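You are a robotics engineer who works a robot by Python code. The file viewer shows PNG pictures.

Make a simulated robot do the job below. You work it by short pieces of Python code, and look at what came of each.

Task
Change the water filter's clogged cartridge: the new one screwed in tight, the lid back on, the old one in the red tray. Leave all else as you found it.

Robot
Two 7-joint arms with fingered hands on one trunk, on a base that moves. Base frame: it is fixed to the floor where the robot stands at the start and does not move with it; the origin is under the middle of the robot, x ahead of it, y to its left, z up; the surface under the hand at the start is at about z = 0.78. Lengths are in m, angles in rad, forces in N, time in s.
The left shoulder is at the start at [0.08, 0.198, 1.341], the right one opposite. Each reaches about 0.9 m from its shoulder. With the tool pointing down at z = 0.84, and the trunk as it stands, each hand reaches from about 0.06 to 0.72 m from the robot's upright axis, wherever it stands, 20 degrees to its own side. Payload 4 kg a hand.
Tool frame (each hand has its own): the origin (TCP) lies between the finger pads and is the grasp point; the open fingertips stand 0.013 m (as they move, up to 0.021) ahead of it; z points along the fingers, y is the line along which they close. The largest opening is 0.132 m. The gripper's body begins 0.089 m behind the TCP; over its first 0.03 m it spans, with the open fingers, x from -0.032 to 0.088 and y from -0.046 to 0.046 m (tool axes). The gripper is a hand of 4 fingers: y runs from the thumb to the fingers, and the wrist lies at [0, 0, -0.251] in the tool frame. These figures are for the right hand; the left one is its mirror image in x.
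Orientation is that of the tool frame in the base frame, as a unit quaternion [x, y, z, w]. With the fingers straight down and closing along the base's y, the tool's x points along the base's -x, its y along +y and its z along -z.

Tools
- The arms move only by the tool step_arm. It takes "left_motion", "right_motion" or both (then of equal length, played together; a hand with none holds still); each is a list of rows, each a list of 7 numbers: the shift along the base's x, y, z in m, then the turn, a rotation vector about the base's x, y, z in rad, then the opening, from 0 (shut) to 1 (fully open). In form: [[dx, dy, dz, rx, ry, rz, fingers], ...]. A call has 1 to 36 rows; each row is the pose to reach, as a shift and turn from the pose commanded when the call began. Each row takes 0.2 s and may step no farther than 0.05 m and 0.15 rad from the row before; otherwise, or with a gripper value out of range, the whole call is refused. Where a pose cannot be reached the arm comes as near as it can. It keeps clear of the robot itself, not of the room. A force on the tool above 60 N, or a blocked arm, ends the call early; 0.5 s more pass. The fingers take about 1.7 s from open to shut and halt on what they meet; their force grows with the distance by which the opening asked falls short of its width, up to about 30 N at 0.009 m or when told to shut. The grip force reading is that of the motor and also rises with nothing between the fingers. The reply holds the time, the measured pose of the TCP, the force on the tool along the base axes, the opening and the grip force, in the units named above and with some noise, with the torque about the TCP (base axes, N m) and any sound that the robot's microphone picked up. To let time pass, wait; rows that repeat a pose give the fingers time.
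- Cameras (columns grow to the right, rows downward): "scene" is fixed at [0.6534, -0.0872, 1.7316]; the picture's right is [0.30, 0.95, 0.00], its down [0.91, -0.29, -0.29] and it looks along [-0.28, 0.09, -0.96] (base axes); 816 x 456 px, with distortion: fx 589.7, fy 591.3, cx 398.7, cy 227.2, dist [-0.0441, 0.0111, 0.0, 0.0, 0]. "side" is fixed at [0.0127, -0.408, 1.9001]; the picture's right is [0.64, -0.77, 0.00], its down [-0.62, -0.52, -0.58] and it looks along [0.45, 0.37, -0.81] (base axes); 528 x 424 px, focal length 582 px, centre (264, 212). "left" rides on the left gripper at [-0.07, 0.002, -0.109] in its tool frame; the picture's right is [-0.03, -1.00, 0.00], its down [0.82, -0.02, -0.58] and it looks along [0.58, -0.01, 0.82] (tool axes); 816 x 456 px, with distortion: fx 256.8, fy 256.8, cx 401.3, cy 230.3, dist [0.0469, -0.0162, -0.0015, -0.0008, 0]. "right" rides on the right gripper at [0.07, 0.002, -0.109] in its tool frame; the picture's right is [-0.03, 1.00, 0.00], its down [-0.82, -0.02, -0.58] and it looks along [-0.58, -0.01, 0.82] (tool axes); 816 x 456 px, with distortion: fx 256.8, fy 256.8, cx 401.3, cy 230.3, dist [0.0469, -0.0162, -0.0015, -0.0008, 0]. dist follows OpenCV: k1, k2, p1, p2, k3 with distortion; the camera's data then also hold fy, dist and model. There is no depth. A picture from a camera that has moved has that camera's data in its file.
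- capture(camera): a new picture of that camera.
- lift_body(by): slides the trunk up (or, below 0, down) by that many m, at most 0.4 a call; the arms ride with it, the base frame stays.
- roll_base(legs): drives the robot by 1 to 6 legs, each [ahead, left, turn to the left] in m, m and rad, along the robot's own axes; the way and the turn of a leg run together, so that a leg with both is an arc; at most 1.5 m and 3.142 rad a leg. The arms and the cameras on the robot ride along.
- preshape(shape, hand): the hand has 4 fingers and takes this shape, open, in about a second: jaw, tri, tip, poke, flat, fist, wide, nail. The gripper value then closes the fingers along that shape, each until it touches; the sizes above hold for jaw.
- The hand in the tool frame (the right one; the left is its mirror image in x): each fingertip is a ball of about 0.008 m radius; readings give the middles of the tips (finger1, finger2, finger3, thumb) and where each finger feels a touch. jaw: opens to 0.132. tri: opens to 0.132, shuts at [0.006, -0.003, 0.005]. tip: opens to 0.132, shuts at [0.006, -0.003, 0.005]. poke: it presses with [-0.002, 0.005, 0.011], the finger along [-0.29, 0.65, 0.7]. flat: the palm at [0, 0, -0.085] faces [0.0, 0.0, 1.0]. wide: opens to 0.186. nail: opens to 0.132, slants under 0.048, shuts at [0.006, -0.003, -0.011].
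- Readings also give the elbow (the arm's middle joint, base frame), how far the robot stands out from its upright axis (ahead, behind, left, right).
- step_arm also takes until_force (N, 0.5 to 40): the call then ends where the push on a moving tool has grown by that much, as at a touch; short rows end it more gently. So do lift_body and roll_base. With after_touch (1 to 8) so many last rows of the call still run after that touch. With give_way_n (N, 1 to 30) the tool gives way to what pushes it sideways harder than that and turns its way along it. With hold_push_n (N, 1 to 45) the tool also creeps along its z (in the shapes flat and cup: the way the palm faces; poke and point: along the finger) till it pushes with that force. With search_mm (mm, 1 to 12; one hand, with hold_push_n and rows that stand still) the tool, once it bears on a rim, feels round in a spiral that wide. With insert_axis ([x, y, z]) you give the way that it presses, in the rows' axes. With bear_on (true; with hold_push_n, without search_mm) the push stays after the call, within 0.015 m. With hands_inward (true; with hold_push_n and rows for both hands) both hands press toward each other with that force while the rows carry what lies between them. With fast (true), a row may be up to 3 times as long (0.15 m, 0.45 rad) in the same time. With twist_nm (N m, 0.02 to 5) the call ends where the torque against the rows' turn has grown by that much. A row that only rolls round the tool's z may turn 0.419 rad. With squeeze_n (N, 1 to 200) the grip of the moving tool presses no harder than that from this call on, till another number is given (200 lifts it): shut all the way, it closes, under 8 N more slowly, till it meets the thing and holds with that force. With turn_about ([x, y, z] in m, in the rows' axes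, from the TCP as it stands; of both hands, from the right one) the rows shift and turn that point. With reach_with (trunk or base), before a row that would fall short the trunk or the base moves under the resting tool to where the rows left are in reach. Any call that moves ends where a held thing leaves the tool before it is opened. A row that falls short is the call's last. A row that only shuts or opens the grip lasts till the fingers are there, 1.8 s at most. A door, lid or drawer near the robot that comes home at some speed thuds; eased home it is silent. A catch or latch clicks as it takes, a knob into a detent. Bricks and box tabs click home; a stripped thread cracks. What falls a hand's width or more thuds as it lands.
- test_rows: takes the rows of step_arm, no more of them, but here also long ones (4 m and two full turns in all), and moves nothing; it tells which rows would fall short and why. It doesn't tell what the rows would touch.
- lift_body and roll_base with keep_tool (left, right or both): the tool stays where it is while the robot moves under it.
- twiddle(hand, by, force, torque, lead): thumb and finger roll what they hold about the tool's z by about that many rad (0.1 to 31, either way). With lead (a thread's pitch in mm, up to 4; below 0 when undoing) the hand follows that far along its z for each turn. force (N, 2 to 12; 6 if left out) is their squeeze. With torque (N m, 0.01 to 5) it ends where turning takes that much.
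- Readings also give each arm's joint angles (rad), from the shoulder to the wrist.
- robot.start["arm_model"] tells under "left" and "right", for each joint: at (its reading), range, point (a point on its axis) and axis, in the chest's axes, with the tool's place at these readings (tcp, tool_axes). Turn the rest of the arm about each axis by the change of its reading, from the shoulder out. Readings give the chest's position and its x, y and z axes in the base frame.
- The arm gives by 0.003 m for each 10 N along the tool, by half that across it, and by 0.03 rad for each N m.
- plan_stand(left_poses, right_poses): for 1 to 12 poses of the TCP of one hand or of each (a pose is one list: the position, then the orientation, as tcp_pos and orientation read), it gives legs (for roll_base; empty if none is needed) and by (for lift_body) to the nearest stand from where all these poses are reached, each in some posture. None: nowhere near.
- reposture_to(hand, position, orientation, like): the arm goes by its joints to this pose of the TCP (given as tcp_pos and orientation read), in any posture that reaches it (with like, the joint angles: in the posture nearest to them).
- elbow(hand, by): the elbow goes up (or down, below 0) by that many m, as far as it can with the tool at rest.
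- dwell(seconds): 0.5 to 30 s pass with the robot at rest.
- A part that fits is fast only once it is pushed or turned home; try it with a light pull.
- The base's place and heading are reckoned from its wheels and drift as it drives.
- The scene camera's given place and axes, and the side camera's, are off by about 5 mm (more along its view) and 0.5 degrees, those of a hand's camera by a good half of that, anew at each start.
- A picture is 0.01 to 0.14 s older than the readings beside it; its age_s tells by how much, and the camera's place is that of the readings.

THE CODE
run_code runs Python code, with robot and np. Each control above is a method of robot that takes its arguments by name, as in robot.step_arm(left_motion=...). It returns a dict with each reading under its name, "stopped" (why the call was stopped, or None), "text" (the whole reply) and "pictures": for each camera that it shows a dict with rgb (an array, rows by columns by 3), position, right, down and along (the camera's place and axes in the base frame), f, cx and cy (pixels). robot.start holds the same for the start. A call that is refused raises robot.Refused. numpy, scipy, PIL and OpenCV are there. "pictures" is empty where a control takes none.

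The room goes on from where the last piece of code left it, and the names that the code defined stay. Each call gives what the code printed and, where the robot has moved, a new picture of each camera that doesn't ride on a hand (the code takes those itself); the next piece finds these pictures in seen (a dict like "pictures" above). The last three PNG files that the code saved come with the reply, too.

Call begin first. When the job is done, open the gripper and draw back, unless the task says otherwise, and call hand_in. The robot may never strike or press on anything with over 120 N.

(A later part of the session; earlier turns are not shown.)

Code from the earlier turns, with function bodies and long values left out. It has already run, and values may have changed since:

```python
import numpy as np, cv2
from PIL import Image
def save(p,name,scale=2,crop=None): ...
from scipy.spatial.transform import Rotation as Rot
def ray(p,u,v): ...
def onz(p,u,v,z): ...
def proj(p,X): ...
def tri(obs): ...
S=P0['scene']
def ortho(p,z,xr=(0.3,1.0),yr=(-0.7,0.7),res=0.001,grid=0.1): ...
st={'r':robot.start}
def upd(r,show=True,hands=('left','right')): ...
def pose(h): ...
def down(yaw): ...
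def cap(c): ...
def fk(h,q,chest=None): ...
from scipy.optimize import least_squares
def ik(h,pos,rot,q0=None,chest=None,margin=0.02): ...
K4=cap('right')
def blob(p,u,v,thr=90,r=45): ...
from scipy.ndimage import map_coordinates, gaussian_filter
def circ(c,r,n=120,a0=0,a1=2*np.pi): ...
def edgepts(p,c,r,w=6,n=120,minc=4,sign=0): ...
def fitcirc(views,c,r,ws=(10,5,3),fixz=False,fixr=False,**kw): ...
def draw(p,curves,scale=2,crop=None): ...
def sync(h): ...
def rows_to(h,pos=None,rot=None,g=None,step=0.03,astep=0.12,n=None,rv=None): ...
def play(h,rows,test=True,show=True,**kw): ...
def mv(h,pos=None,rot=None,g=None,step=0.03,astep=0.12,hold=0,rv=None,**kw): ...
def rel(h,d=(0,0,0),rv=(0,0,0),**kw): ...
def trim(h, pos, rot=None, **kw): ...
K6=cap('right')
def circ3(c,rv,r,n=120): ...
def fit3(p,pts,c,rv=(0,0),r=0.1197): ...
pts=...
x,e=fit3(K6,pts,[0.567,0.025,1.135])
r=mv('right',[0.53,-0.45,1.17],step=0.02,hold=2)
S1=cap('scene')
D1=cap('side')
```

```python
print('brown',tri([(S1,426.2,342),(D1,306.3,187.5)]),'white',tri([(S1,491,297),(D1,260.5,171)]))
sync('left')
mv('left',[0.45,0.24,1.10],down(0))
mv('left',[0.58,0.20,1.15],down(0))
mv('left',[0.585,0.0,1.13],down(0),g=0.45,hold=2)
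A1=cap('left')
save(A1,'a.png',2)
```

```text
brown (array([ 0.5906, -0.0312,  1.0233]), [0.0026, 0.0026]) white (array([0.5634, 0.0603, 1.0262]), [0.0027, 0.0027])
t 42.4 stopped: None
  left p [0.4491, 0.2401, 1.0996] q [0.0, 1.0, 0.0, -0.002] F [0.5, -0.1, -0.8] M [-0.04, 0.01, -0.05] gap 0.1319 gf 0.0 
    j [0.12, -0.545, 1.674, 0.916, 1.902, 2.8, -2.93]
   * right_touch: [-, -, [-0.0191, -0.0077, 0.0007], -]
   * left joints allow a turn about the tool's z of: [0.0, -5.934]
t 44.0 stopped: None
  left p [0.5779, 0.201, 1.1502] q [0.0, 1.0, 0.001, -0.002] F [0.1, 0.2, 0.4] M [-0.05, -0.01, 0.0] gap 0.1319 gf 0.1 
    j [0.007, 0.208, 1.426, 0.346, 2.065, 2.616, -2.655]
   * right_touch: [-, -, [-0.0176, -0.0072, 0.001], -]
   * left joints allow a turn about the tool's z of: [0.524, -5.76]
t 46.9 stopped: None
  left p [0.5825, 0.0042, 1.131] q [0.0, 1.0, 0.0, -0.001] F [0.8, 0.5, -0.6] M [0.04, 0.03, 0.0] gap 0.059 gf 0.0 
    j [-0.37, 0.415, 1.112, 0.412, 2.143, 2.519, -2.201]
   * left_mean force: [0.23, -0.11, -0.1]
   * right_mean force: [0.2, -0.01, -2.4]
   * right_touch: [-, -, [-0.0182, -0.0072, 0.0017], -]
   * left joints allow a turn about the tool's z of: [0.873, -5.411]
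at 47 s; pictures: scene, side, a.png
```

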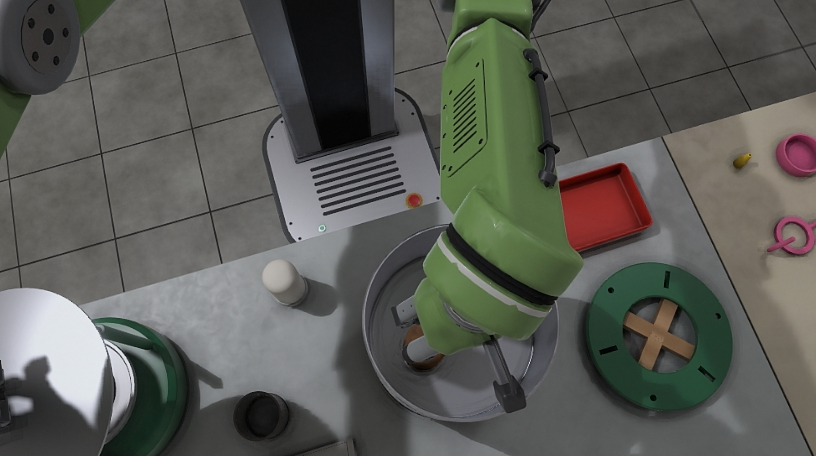

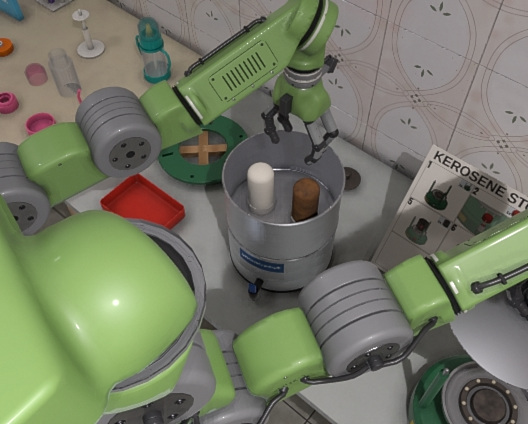

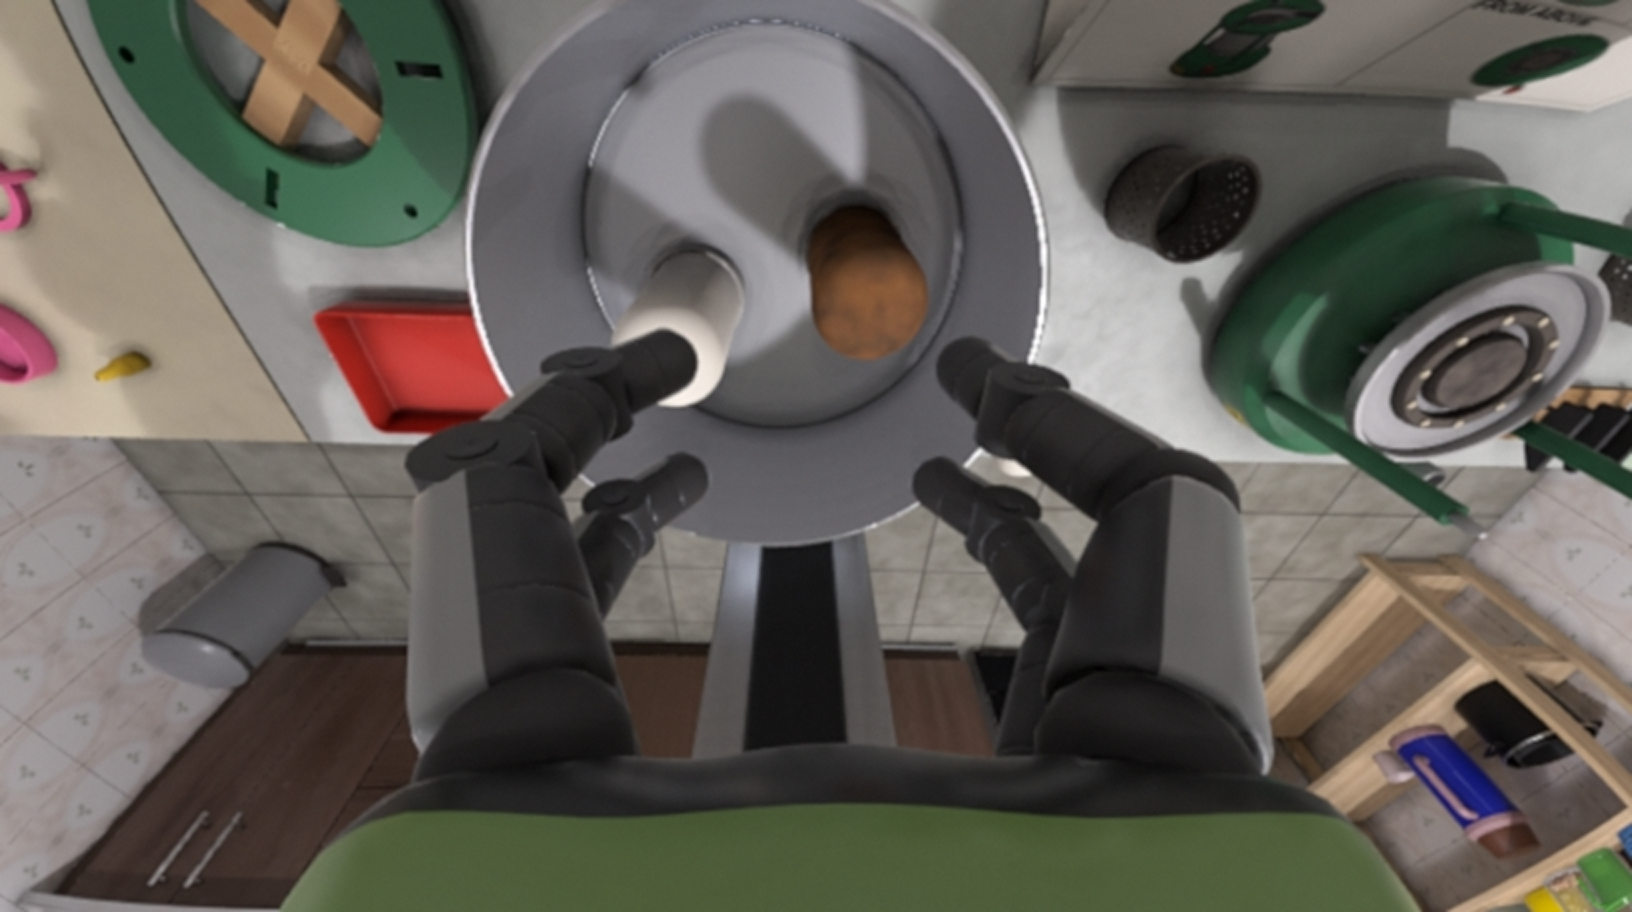

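```python
BC=np.array([0.580,-0.022])
AV=[];DV=[];PV=[]
for k in range(4):
    mv('left',[*BC,1.08],down(k*np.pi/2),hold=3,astep=0.14)
    AV.append(cap('left')); DV.append(cap('side')); PV.append(st['r'])
Image.fromarray(np.vstack([np.hstack([a['rgb'] for a in AV[:2]]),np.hstack([a['rgb'] for a in AV[2:]])])).save('a.png')
Image.fromarray(np.hstack([cv2.resize(np.ascontiguousarray(a['rgb'][70:250,240:360]),None,fx=3.5,fy=3.5,interpolation=cv2.INTER_CUBIC) for a in DV])).save('b.png')
```

```text
t 47.9 stopped: None
  left p [0.5774, -0.0197, 1.0827] q [0.0, 1.0, 0.001, -0.001] F [-0.7, 0.8, -0.7] M [-0.03, 0.02, 0.01] gap 0.059 gf 0.0 
    j [-0.412, 0.401, 0.958, 0.515, 2.238, 2.391, -2.063]
   * left_mean force: [0.27, -0.51, -0.39]
   * right_mean force: [0.0, 0.01, -2.5]
   * right_touch: [-, -, [-0.0195, -0.0064, 0.0006], -]
   * left joints allow a turn about the tool's z of: [1.047, -5.411]
t 51.0 stopped: None
  left p [0.5784, -0.0188, 1.0803] q [-0.706, 0.708, 0.003, 0.001] F [0.7, 0.3, 0.2] M [0.01, 0.05, -0.03] gap 0.059 gf 0.1 
    j [-0.412, 0.466, 0.7, 0.796, 2.091, 2.58, -0.641]
   * left_mean force: [0.16, 0.04, 0.23]
   * right_mean force: [-0.29, 0.07, -1.88]
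   * right_touch: [-, -, [-0.0189, -0.0069, 0.0012], -]
   * left joints allow a turn about the tool's z of: [2.618, -3.84]
t 54.1 stopped: None
  left p [0.5788, -0.0212, 1.0793] q [1.0, -0.001, -0.001, -0.003] F [-0.3, -0.2, -0.7] M [0.0, -0.03, -0.01] gap 0.059 gf 0.1 
    j [-0.414, 0.534, 0.506, 0.974, 1.983, 2.707, 0.826]
   * left_mean force: [0.0, 0.07, -0.24]
   * right_mean force: [-0.43, -0.03, -2.46]
   * right_touch: [-, -, [-0.0197, -0.0066, 0.0019], -]
   * left joints allow a turn about the tool's z of: [4.189, -2.269]
t 57.2 stopped: None
  left p [0.5791, -0.02, 1.0792] q [0.708, 0.706, 0.001, -0.002] F [0.0, 0.5, 0.8] M [0.02, 0.0, 0.0] gap 0.059 gf 0.0 
    j [-0.412, 0.541, 0.492, 0.984, 1.977, 2.716, 2.388]
   * left_mean force: [0.27, 0.09, -0.3]
   * right_mean force: [-0.05, 0.21, -2.5]
   * right_touch: [-, -, [-0.0195, -0.0071, 0.0014], -]
   * left joints allow a turn about the tool's z of: [5.76, -0.698]
at 57 s; pictures: scene, side, a.png, b.png
```

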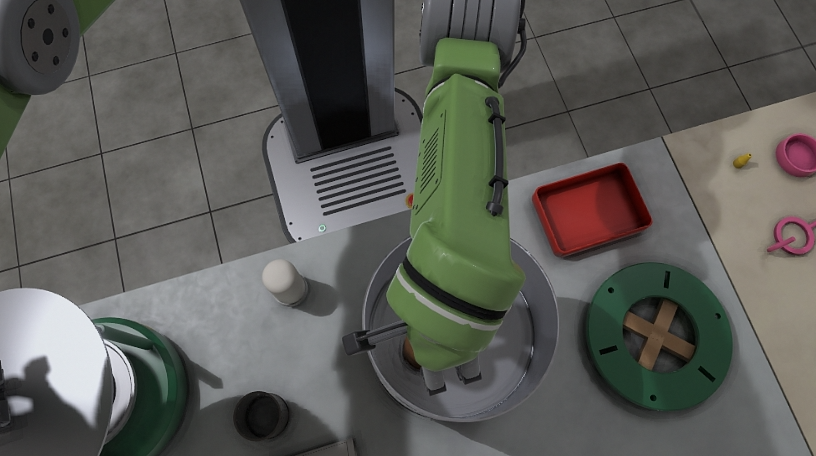

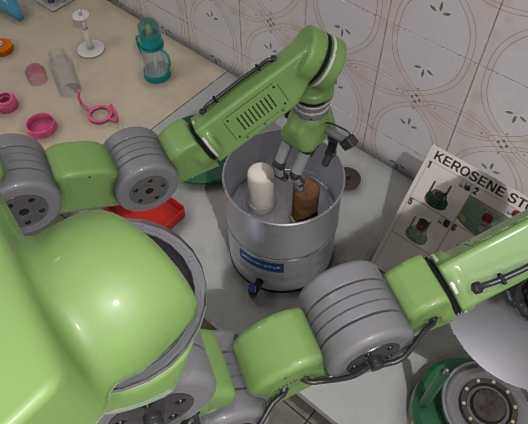

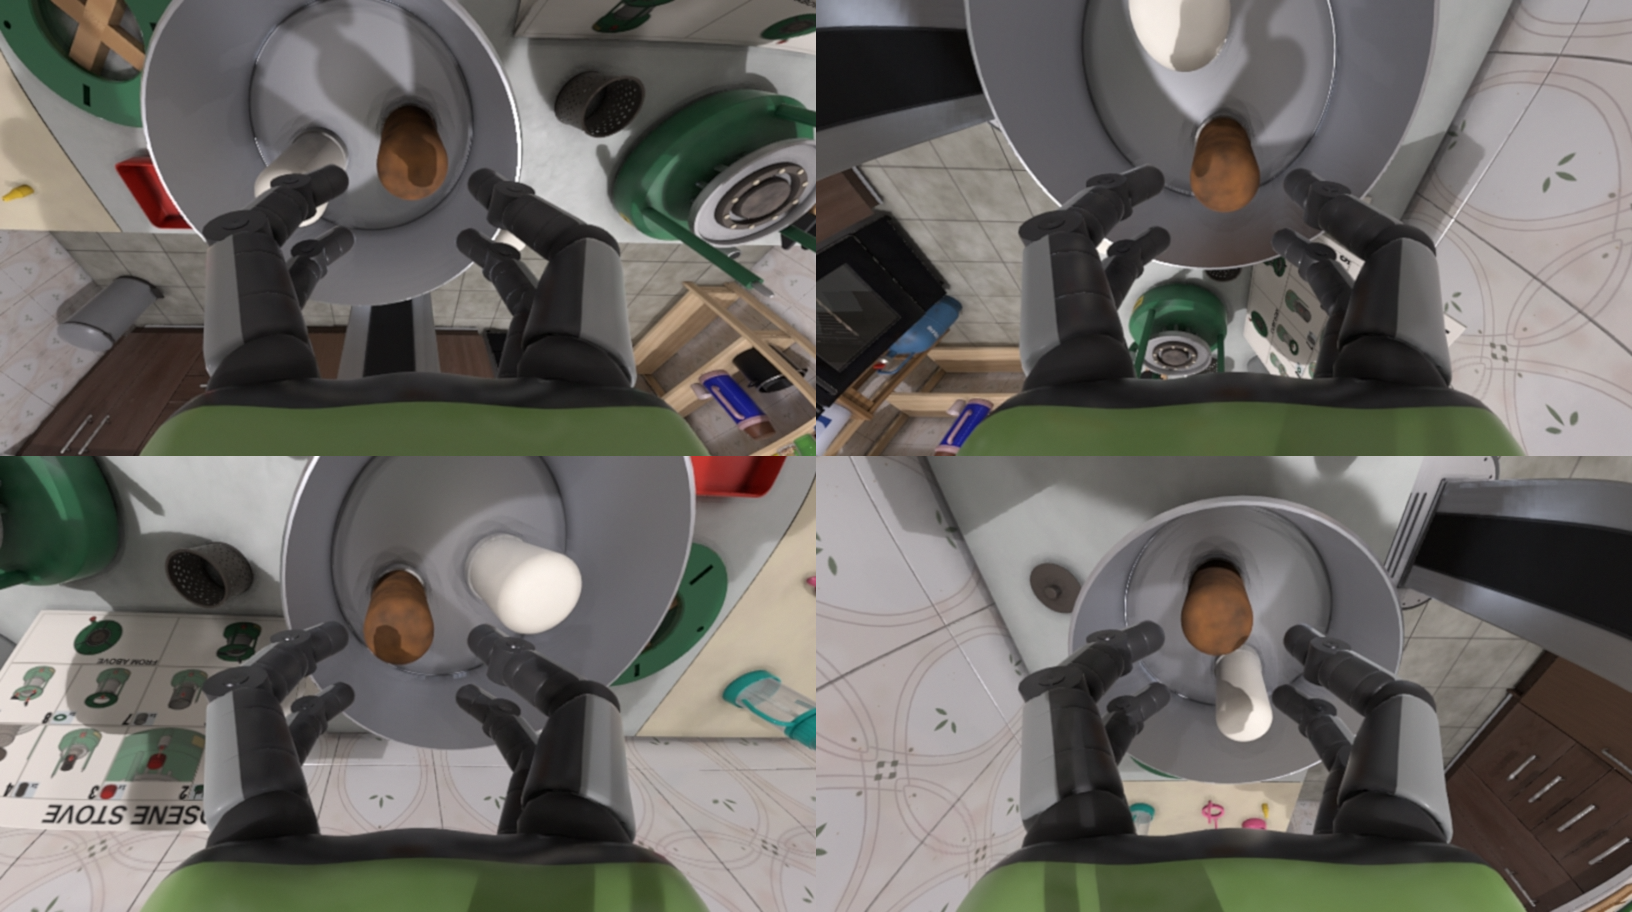

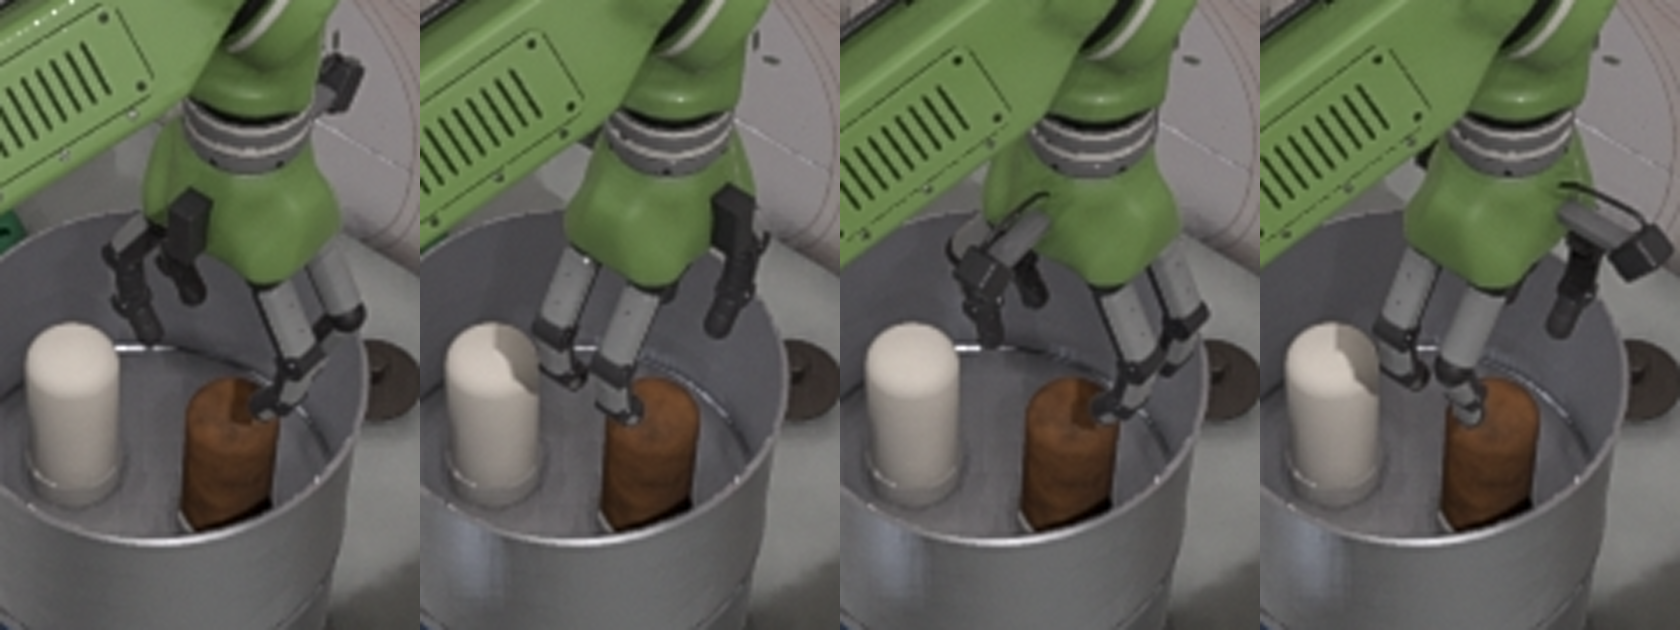

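```python
rim,e,n=fitcirc(AV+[A1],[0.567,0.0235,1.038],0.117,ws=(8,4,3)); print('rim',rim,e,n)
for a in AV+[A1]: print(fitcirc([a],rim[:3],rim[3],fixz=True,ws=(4,3)))
def brownpts(p):
    im=cv2.resize(np.ascontiguousarray(p['rgb']),None,fx=4,fy=4,interpolation=cv2.INTER_CUBIC).astype(float)
    im=gaussian_filter(im,(2,2,0))
    s=(im[...,0]-im[...,2])
    u,v=(proj(p,[*BC,1.02])[0]*4).astype(int)
    m=((s>22)&(im[...,0]>im[...,1]*1.1)).astype(np.uint8)
    n,lab=cv2.connectedComponents(m); m=(lab==lab[v,u]).astype(np.uint8)
    c=max(cv2.findContours(m,cv2.RETR_EXTERNAL,cv2.CHAIN_APPROX_NONE)[0],key=len)[:,0,:]
    c=(cv2.convexHull(c)[:,0,:] if False else c)
    pts=(c+0.5)/4-0.5
    v0=proj(p,[*BC,0.985])[0][1]
    return pts[pts[:,1]>v0][::8]
def corr(p,x):
    q=dict(p); B=np.stack([p['right'],p['down'],p['along']],1)
    B2=B@Rot.from_rotvec(x[:3]).as_matrix()
    q['right'],q['down'],q['along']=B2.T; q['position']=np.array(p['position'])+B@x[3:6]; return q
def rays(p,pts):
    RS=[ray(p,*e) for e in pts]; return RS[0][0],np.array([d for o,d in RS])
def camdirs(p,pts):
    o,d=rays(p,pts); B=np.stack([p['right'],p['down'],p['along']],1); return d@np.linalg.inv(B).T
def wrays(p,dc,x):
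    q=corr(p,x); B=np.stack([q['right'],q['down'],q['along']],1); return q['position'],dc@B.T
def sil(o,d,c,r,zt,f):
    t=np.linspace(0.05,0.35,600); X=o+d[:,None,:]*t[None,:,None]
    a=np.linalg.norm(X[...,:2]-c,axis=2)-(r-f); b=X[...,2]-(zt-f)
    s=np.hypot(np.maximum(a,0),np.maximum(b,0))+np.minimum(np.maximum(a,b),0)-f
    s[X[...,2]<zt-0.085]=1
    return s.min(1)
VV=AV+[A1]
BP=[camdirs(p,brownpts(p)) for p in VV]; RP=[camdirs(p,edgepts(p,rim[:3],rim[3],3)) for p in VV]
def f(x):
    out=[]
    for p,b,rp in zip(VV,BP,RP):
        o,d=wrays(p,b,x[9:]); out.append(sil(o,d,x[:2],x[2],x[3],x[4]))
        o,d=wrays(p,rp,x[9:]); X=o+d*((x[7]-o[2])/d[:,2])[:,None]; out.append(np.linalg.norm(X[:,:2]-x[5:7],axis=1)-x[8])
    out.append(x[9:12]/0.005*0.002); out.append(x[12:]/0.003*0.002)
    return np.concatenate(out)
s=least_squares(f,np.r_[BC,0.024,1.025,0.012,rim,np.zeros(6)],loss='soft_l1',f_scale=0.0007,x_scale=0.01); print(s.x,np.median(np.abs(s.fun)))
XC=s.x[9:].copy(); br=s.x[:5].copy(); rim=s.x[5:9].copy()
ims=[draw(corr(p,XC),[circ(rim[:3],rim[3]),circ([*br[:2],br[3]-br[4]],br[2],40),circ([*rim[:2],0.93],0.113),circ([*br[:2],0.94],0.027,40)],1) for p in AV]
Image.fromarray(np.vstack([np.hstack(ims[:2]),np.hstack(ims[2:])])).save('a.png')
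```

```text
rim [0.5667 0.0211 1.0405 0.1112] 0.000621726955873321 320
(array([0.5659, 0.0196, 1.0405, 0.1106]), np.float64(0.00021971420002053765), 66)
(array([0.5687, 0.0206, 1.0405, 0.1099]), np.float64(0.00028449554492934737), 51)
(array([0.5671, 0.0225, 1.0405, 0.1102]), np.float64(0.00025999114458152145), 64)
(array([0.5668, 0.0212, 1.0405, 0.111 ]), np.float64(0.0005000593569293166), 87)
(array([0.5671, 0.0211, 1.0405, 0.111 ]), np.float64(0.00033627439966744943), 78)
[ 0.5801 -0.0236  0.0239  1.0304  0.0065  0.567   0.0213  1.041   0.1104
  0.0021  0.013   0.0052 -0.0044  0.0007  0.0005] 0.0004597914271354804
at 57 s; pictures: a.png
```

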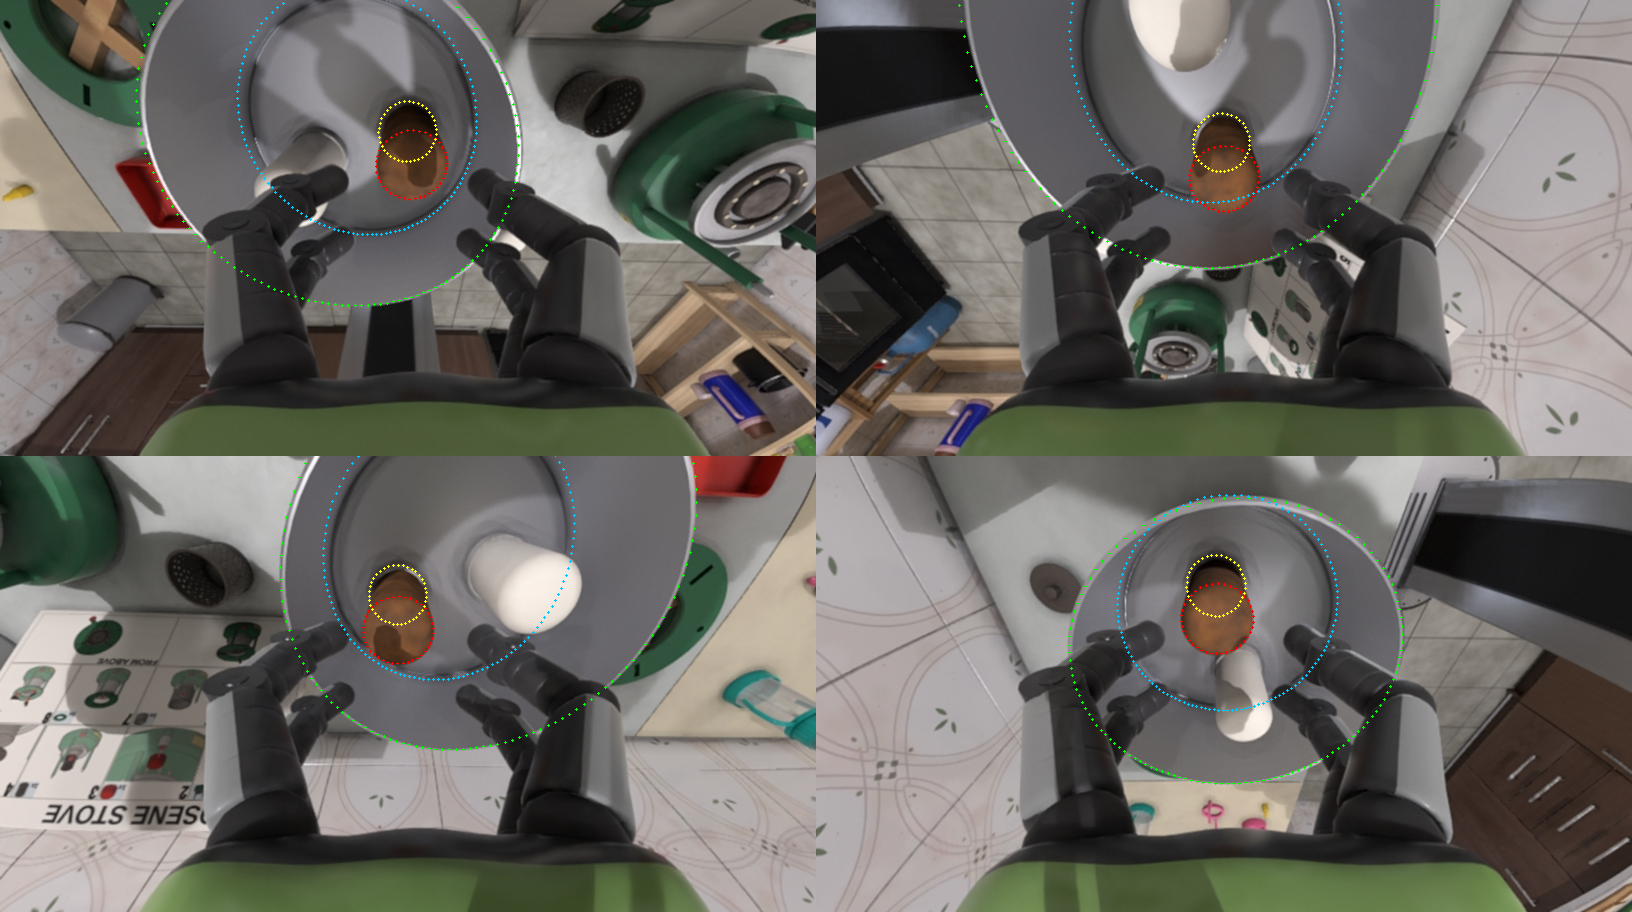

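```python
p=AV[0]; tp=np.array(PV[0]['left_tcp_pos']); tq=Rot.from_quat(PV[0]['left_orientation'])
def tool_on_x(p,u,v,xp,tp,tq):
    o,d=ray(p,u,v); o=tq.inv().apply(o-tp); d=tq.inv().apply(d); return o+d*(xp-o[0])/d[0]
print(PV[0]['left_fingertips'])
for name,uv in dict(tipL=(331,181),tipR=(484,183),dipL=(292,181),dipR=(513,189),pipL=(235,223),pipLout=(204,232),pipR=(595,235),pipRout=(619,250),baseL=(206,365),baseR=(635,375)).items():
    print(name,[tool_on_x(p,*uv,xp,tp,tq) for xp in (-0.018,-0.028)])
print(fitcirc([S1],[0.578,0.013,1.037],0.115,fixz=True,ws=(4,3),sign=-1),fitcirc([S1],[0.578,0.013,1.037],0.113,fixz=True,ws=(3,2),sign=1))
save(AV[0],'a.png',3,(150,100,680,456))
```

```text
[[-0.0179, 0.0365, 0.006], [0.0183, 0.0365, 0.0067], [0.0179, -0.037, 0.0062], [-0.017, -0.0381, 0.0053]]
tipL [array([-0.018 ,  0.0337,  0.0017]), array([-0.028 ,  0.0276, -0.0199])]
tipR [array([-0.018 , -0.0379,  0.0035]), array([-0.028 , -0.03  , -0.0184])]
dipL [array([-0.018 ,  0.0509,  0.0004]), array([-0.028 ,  0.0415, -0.0209])]
dipR [array([-0.018 , -0.0495, -0.0023]), array([-0.028 , -0.0393, -0.0232])]
pipL [array([-0.018 ,  0.0582, -0.0344]), array([-0.028 ,  0.0474, -0.0489])]
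pipLout [array([-0.018 ,  0.065 , -0.0399]), array([-0.028 ,  0.0528, -0.0534])]
pipR [array([-0.018 , -0.0649, -0.037 ]), array([-0.028 , -0.0517, -0.0511])]
pipRout [array([-0.018 , -0.0676, -0.0449]), array([-0.028 , -0.0538, -0.0574])]
baseL [array([-0.018 ,  0.0386, -0.0826]), array([-0.028 ,  0.0316, -0.0878])]
baseR [array([-0.018 , -0.0439, -0.0835]), array([-0.028 , -0.0348, -0.0885])]
(array([0.5789, 0.0124, 1.037 , 0.1164]), np.float64(0.00025460026489921433), 98) (array([0.5782, 0.0133, 1.037 , 0.1135]), np.float64(7.720412443573688e-05), 113)
at 57 s; pictures: a.png
```

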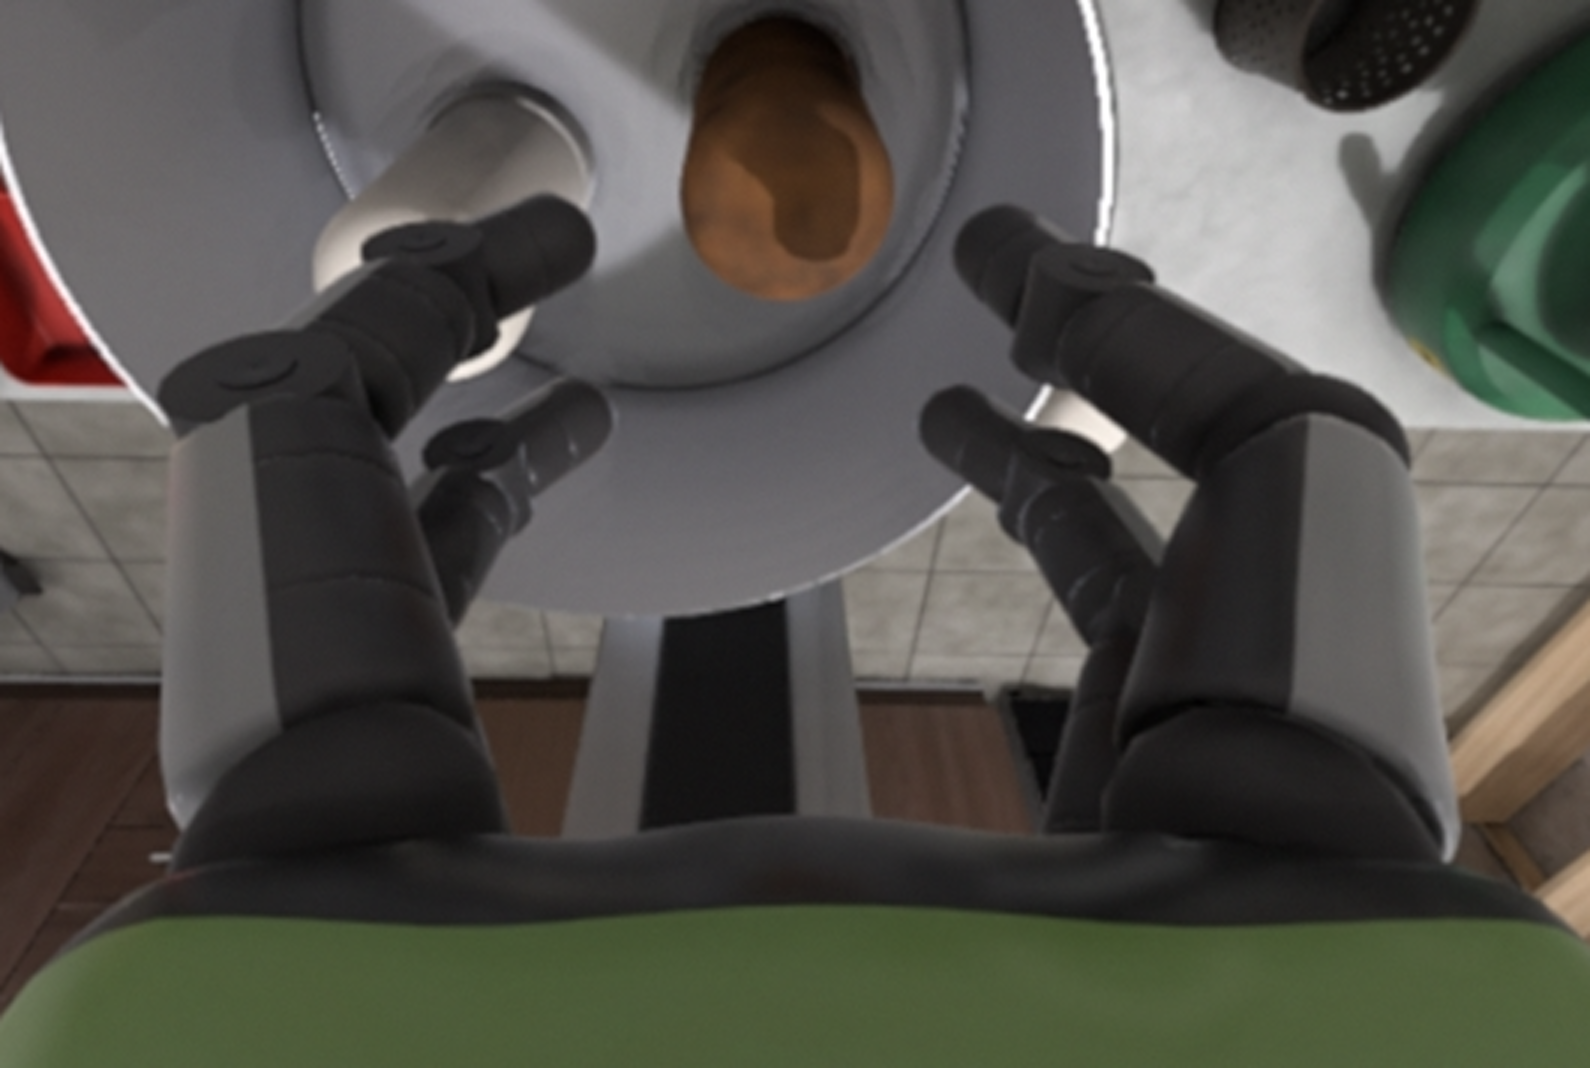

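```python
BC=np.array([0.5803,-0.0238])
rel('left',rv=[0,0,-2.65],astep=0.3,show=False)
rel('left',rv=[0,0,-2.65],astep=0.3,g=0.4,hold=2)
Y0=3*np.pi/2-5.3
trim('left',[*BC,1.055],down(Y0))
B1=cap('left')
def fitbrown(p,c0):
    b=camdirs(p,brownpts(p)); o,d=wrays(p,b,XC)
    s=least_squares(lambda x:sil(o,d,x[:2],br[2],br[3],br[4]),c0,loss='soft_l1',f_scale=0.0007,x_scale=0.01); return s.x
print(fitbrown(B1,BC),pose('left')[0])
save(B1,'a.png',2)
```

```text
t 61.8 stopped: None
  left p [0.5791, -0.0196, 1.0791] q [0.292, 0.957, 0.001, 0.0] F [0.4, 0.1, 0.6] M [-0.03, 0.02, 0.0] gap 0.0514 gf 0.1 
    j [-0.412, 0.403, 1.171, 0.227, 2.328, 2.257, -2.564]
   * left_mean force: [-0.25, 0.02, 0.19]
   * right_mean force: [-0.22, 0.13, -2.67]
   * right_touch: [-, -, [-0.0187, -0.007, 0.0013], -]
   * left joints allow a turn about the tool's z of: [0.524, -5.934]
t 62.7 stopped: None
  left p [0.5791, -0.0261, 1.0571] q [0.29, 0.957, 0.001, 0.0] F [0.4, -0.1, 0.8] M [-0.01, 0.02, -0.01] gap 0.0518 gf 0.0 
    j [-0.421, 0.405, 1.103, 0.279, 2.34, 2.236, -2.538]
   * left_mean force: [0.04, 0.0, 0.12]
   * right_mean force: [-0.16, -0.07, -2.21]
   * right_touch: [-, -, [-0.0187, -0.0057, 0.0016], -]
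   * left joints allow a turn about the tool's z of: [0.524, -5.934]
[ 0.5823 -0.0253] [ 0.5791 -0.0261  1.0571]
at 63 s; pictures: scene, side, a.png
```

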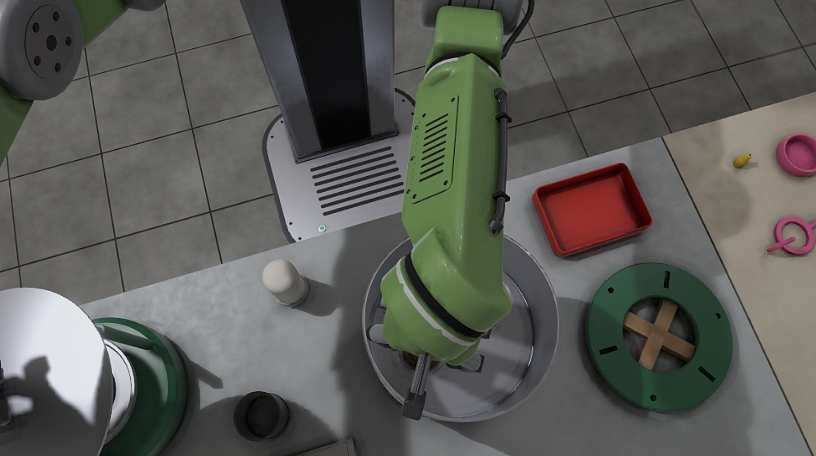

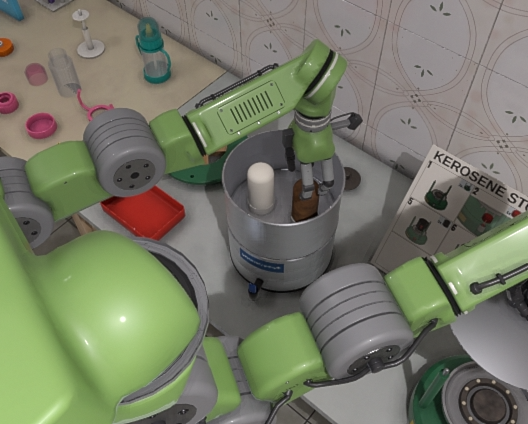

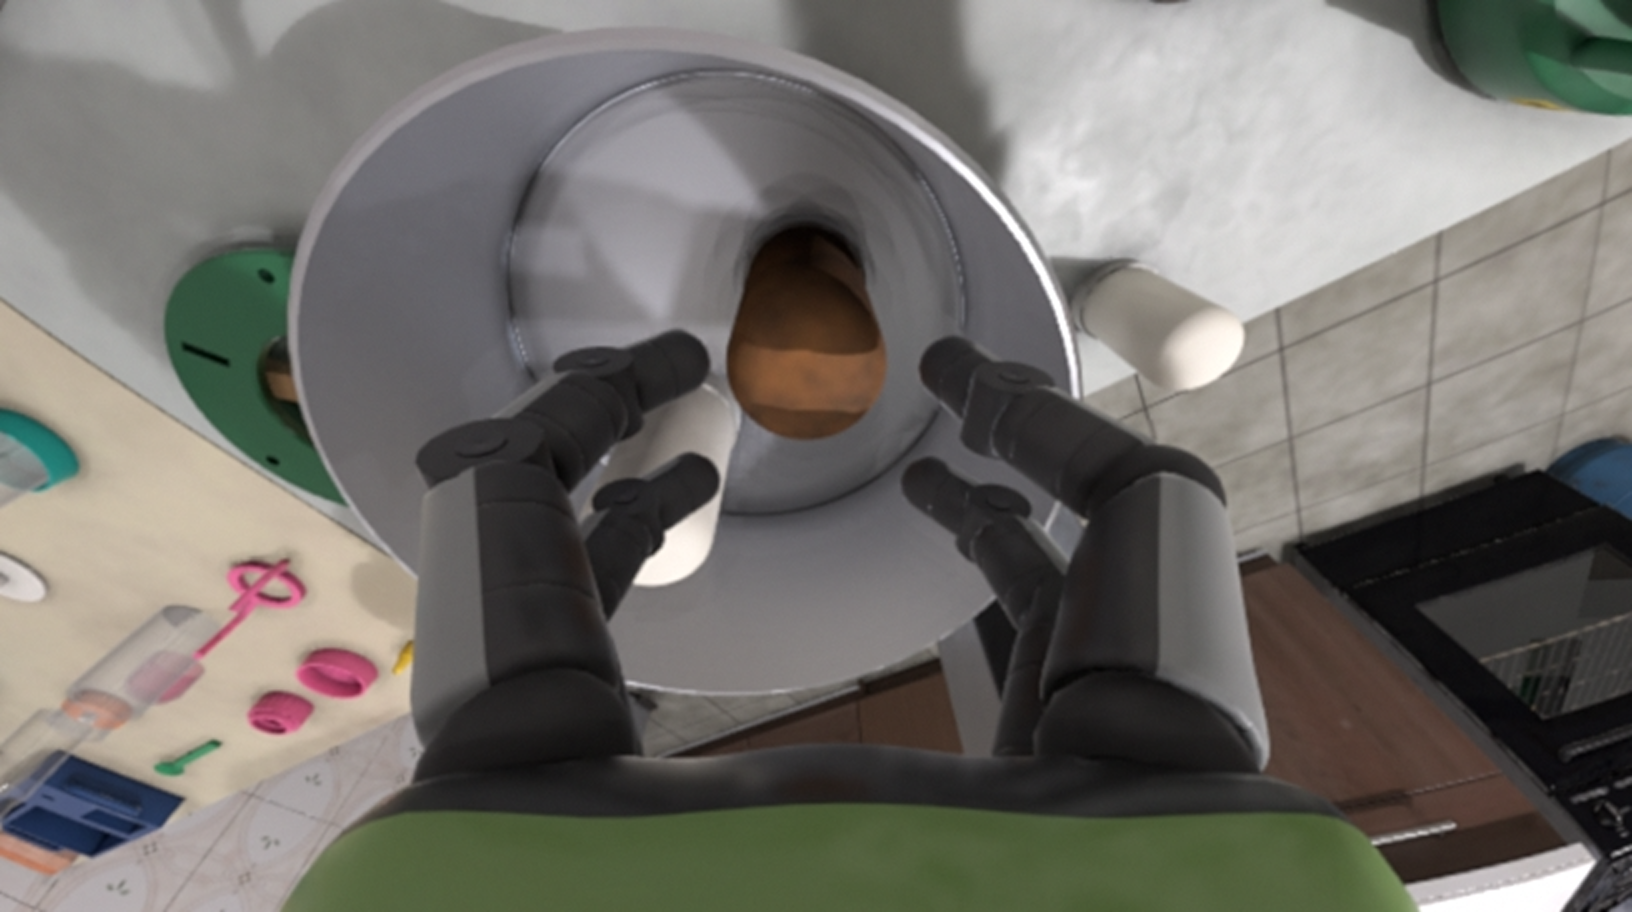

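```python
rel('left',[0.0015,0.0008,-0.022],step=0.005,until_force=4,hold=2)
B2=cap('left'); print(fitbrown(B2,BC),pose('left')[0])
rel('left',[0,0,-0.025],step=0.004,until_force=4,hold=2)
B3=cap('left'); print(fitbrown(B3,BC),pose('left')[0])
print(st['r']['left_fingertips'],st['r'].get('left_touch'))
save(B3,'a.png',2); save(cap('side'),'b.png',5,(220,90,380,300))
```

```text
t 64.3 stopped: None
  left p [0.5825, -0.0236, 1.0335] q [0.29, 0.957, 0.001, -0.001] F [0.2, 0.2, 0.0] M [-0.04, -0.04, -0.05] gap 0.0518 gf 0.2 
    j [-0.414, 0.401, 1.044, 0.305, 2.379, 2.176, -2.506]
   * left_mean force: [0.1, 0.04, 0.15]
   * right_mean force: [-0.09, 0.03, -2.25]
   * right_touch: [-, -, [-0.0188, -0.0071, 0.0008], -]
   * left joints allow a turn about the tool's z of: [0.524, -5.934]
[ 0.5828 -0.0245] [ 0.5825 -0.0236  1.0335]
t 66.3 stopped: None
  left p [0.5806, -0.024, 1.0098] q [0.29, 0.957, 0.001, -0.001] F [-0.2, 0.4, 0.1] M [-0.01, 0.03, 0.01] gap 0.0518 gf 0.1 
    j [-0.415, 0.393, 0.984, 0.333, 2.416, 2.114, -2.468]
   * left_mean force: [-0.1, 0.4, -0.55]
   * right_mean force: [0.32, -0.11, -2.32]
   * right_touch: [-, -, [-0.0188, -0.0067, 0.0011], -]
   * left joints allow a turn about the tool's z of: [0.524, -5.76]
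[ 0.5852 -0.0266] [ 0.5806 -0.024   1.0098]
[[-0.0186, 0.0337, 0.0048], [0.0176, 0.0341, 0.0054], [0.0175, -0.0344, 0.005], [-0.0185, -0.0332, 0.0062]] None
at 66 s; pictures: scene, side, a.png, b.png
```

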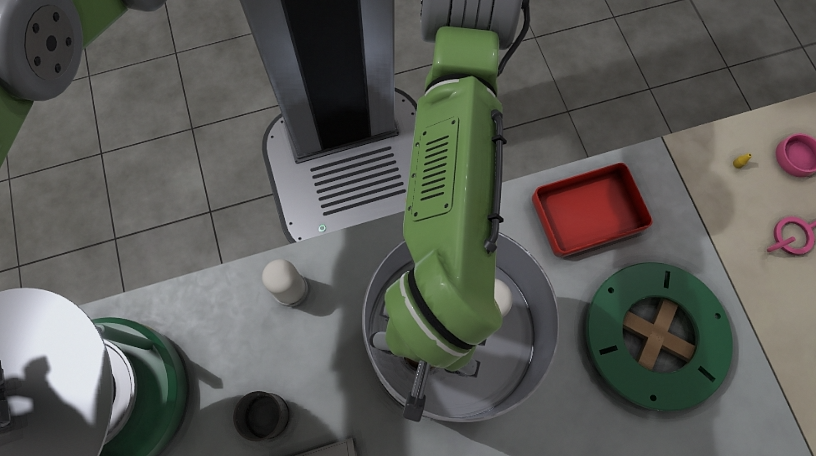

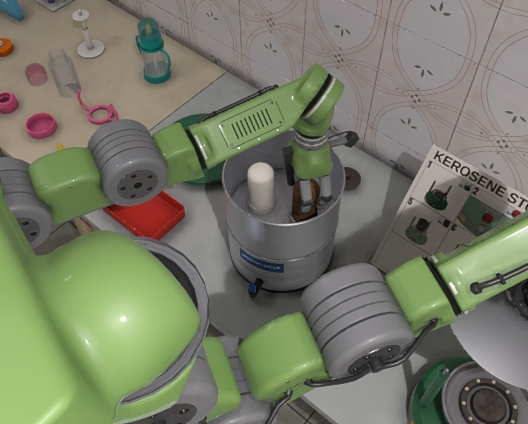

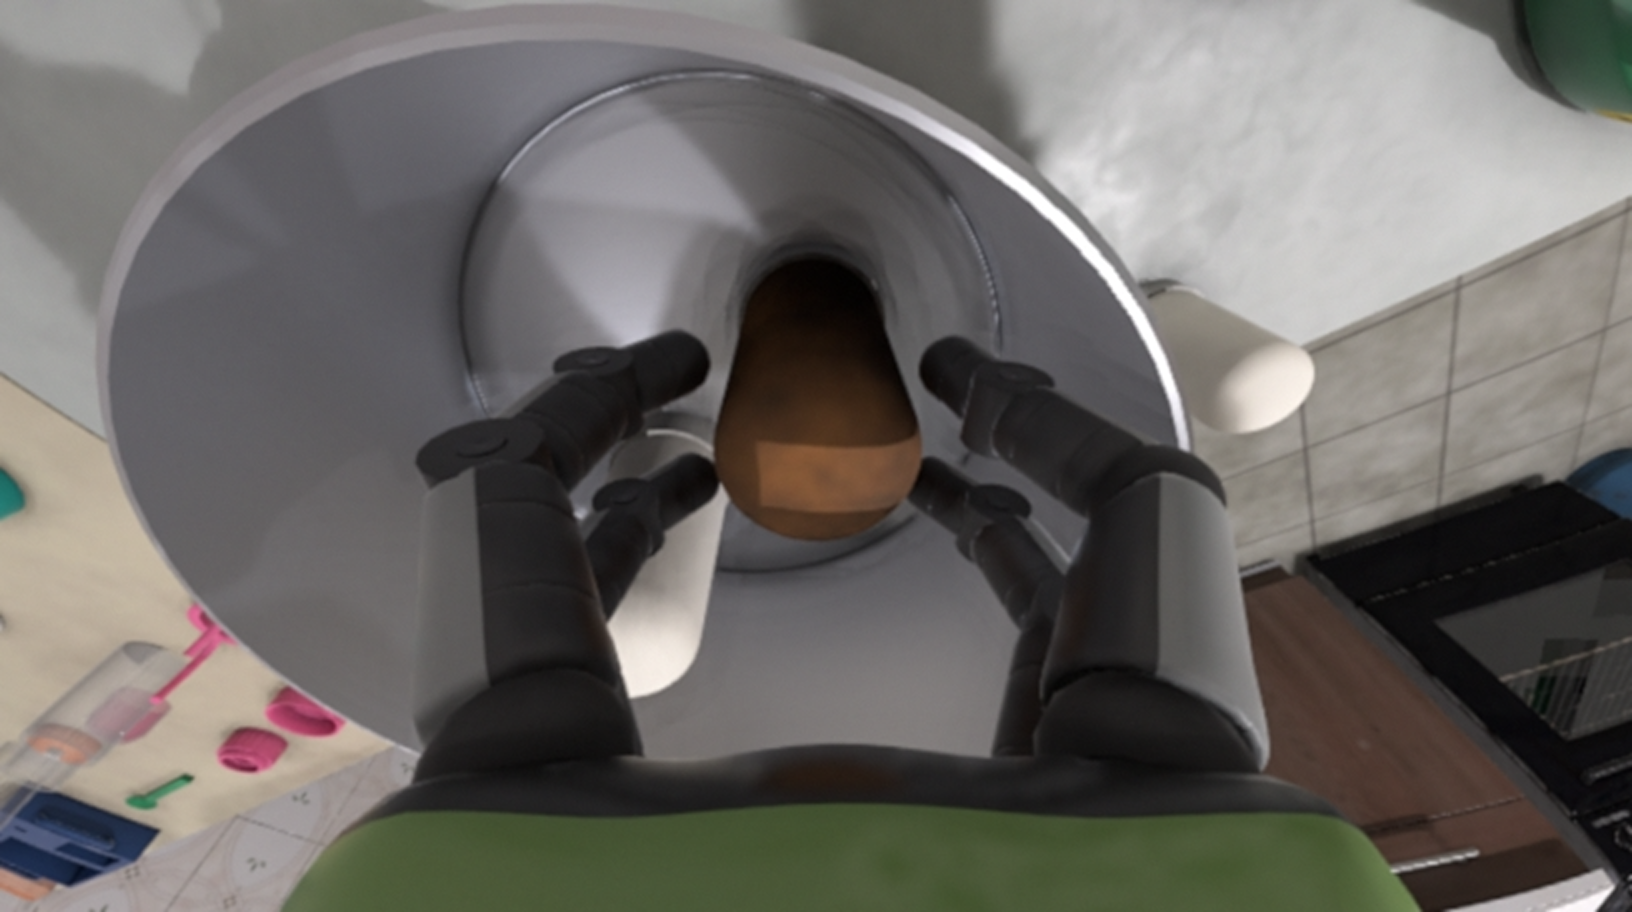

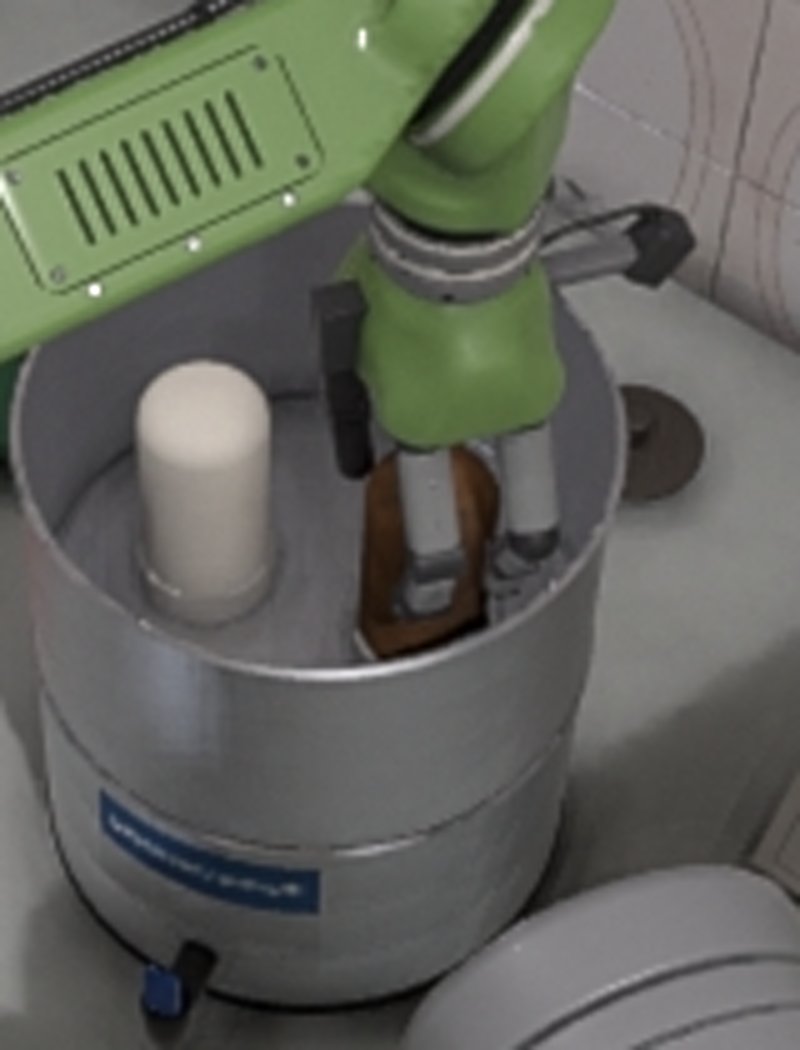

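```python
rel('left',[0,0,-0.003],step=0.003,until_force=4,hold=1,show=False)
r=mv('left',g=0.0,hold=4,squeeze_n=15)
print(r['left_fingertips'],r.get('left_touch'))
B4=cap('left'); save(B4,'a.png',2)
```

```text
t 68.9 stopped: None
  left p [0.5803, -0.0245, 1.0061] q [0.29, 0.957, 0.001, -0.001] F [-1.1, -2.4, 0.1] M [-0.04, 0.03, 0.03] gap 0.0344 gf 15.5 
    j [-0.415, 0.391, 0.979, 0.337, 2.421, 2.107, -2.463]
   * left_mean force: [-0.72, -1.2, 0.03]
   * left_touch: [[-0.0155, 0.0201, 0.0051], [0.0143, 0.0191, 0.0052], [0.0149, -0.0212, 0.005], [-0.0155, -0.0209, 0.0053]]
   * right_mean force: [0.01, -0.07, -2.27]
   * right_touch: [-, -, [-0.0192, -0.0068, 0.001], -]
   * left joints allow a turn about the tool's z of: [0.524, -5.76]
[[-0.0183, 0.0245, 0.0049], [0.0179, 0.0231, 0.0049], [0.0175, -0.024, 0.005], [-0.019, -0.0257, 0.0048]] [[-0.0155, 0.0201, 0.0051], [0.0143, 0.0191, 0.0052], [0.0149, -0.0212, 0.005], [-0.0155, -0.0209, 0.0053]]
at 69 s; pictures: scene, side, a.png
```

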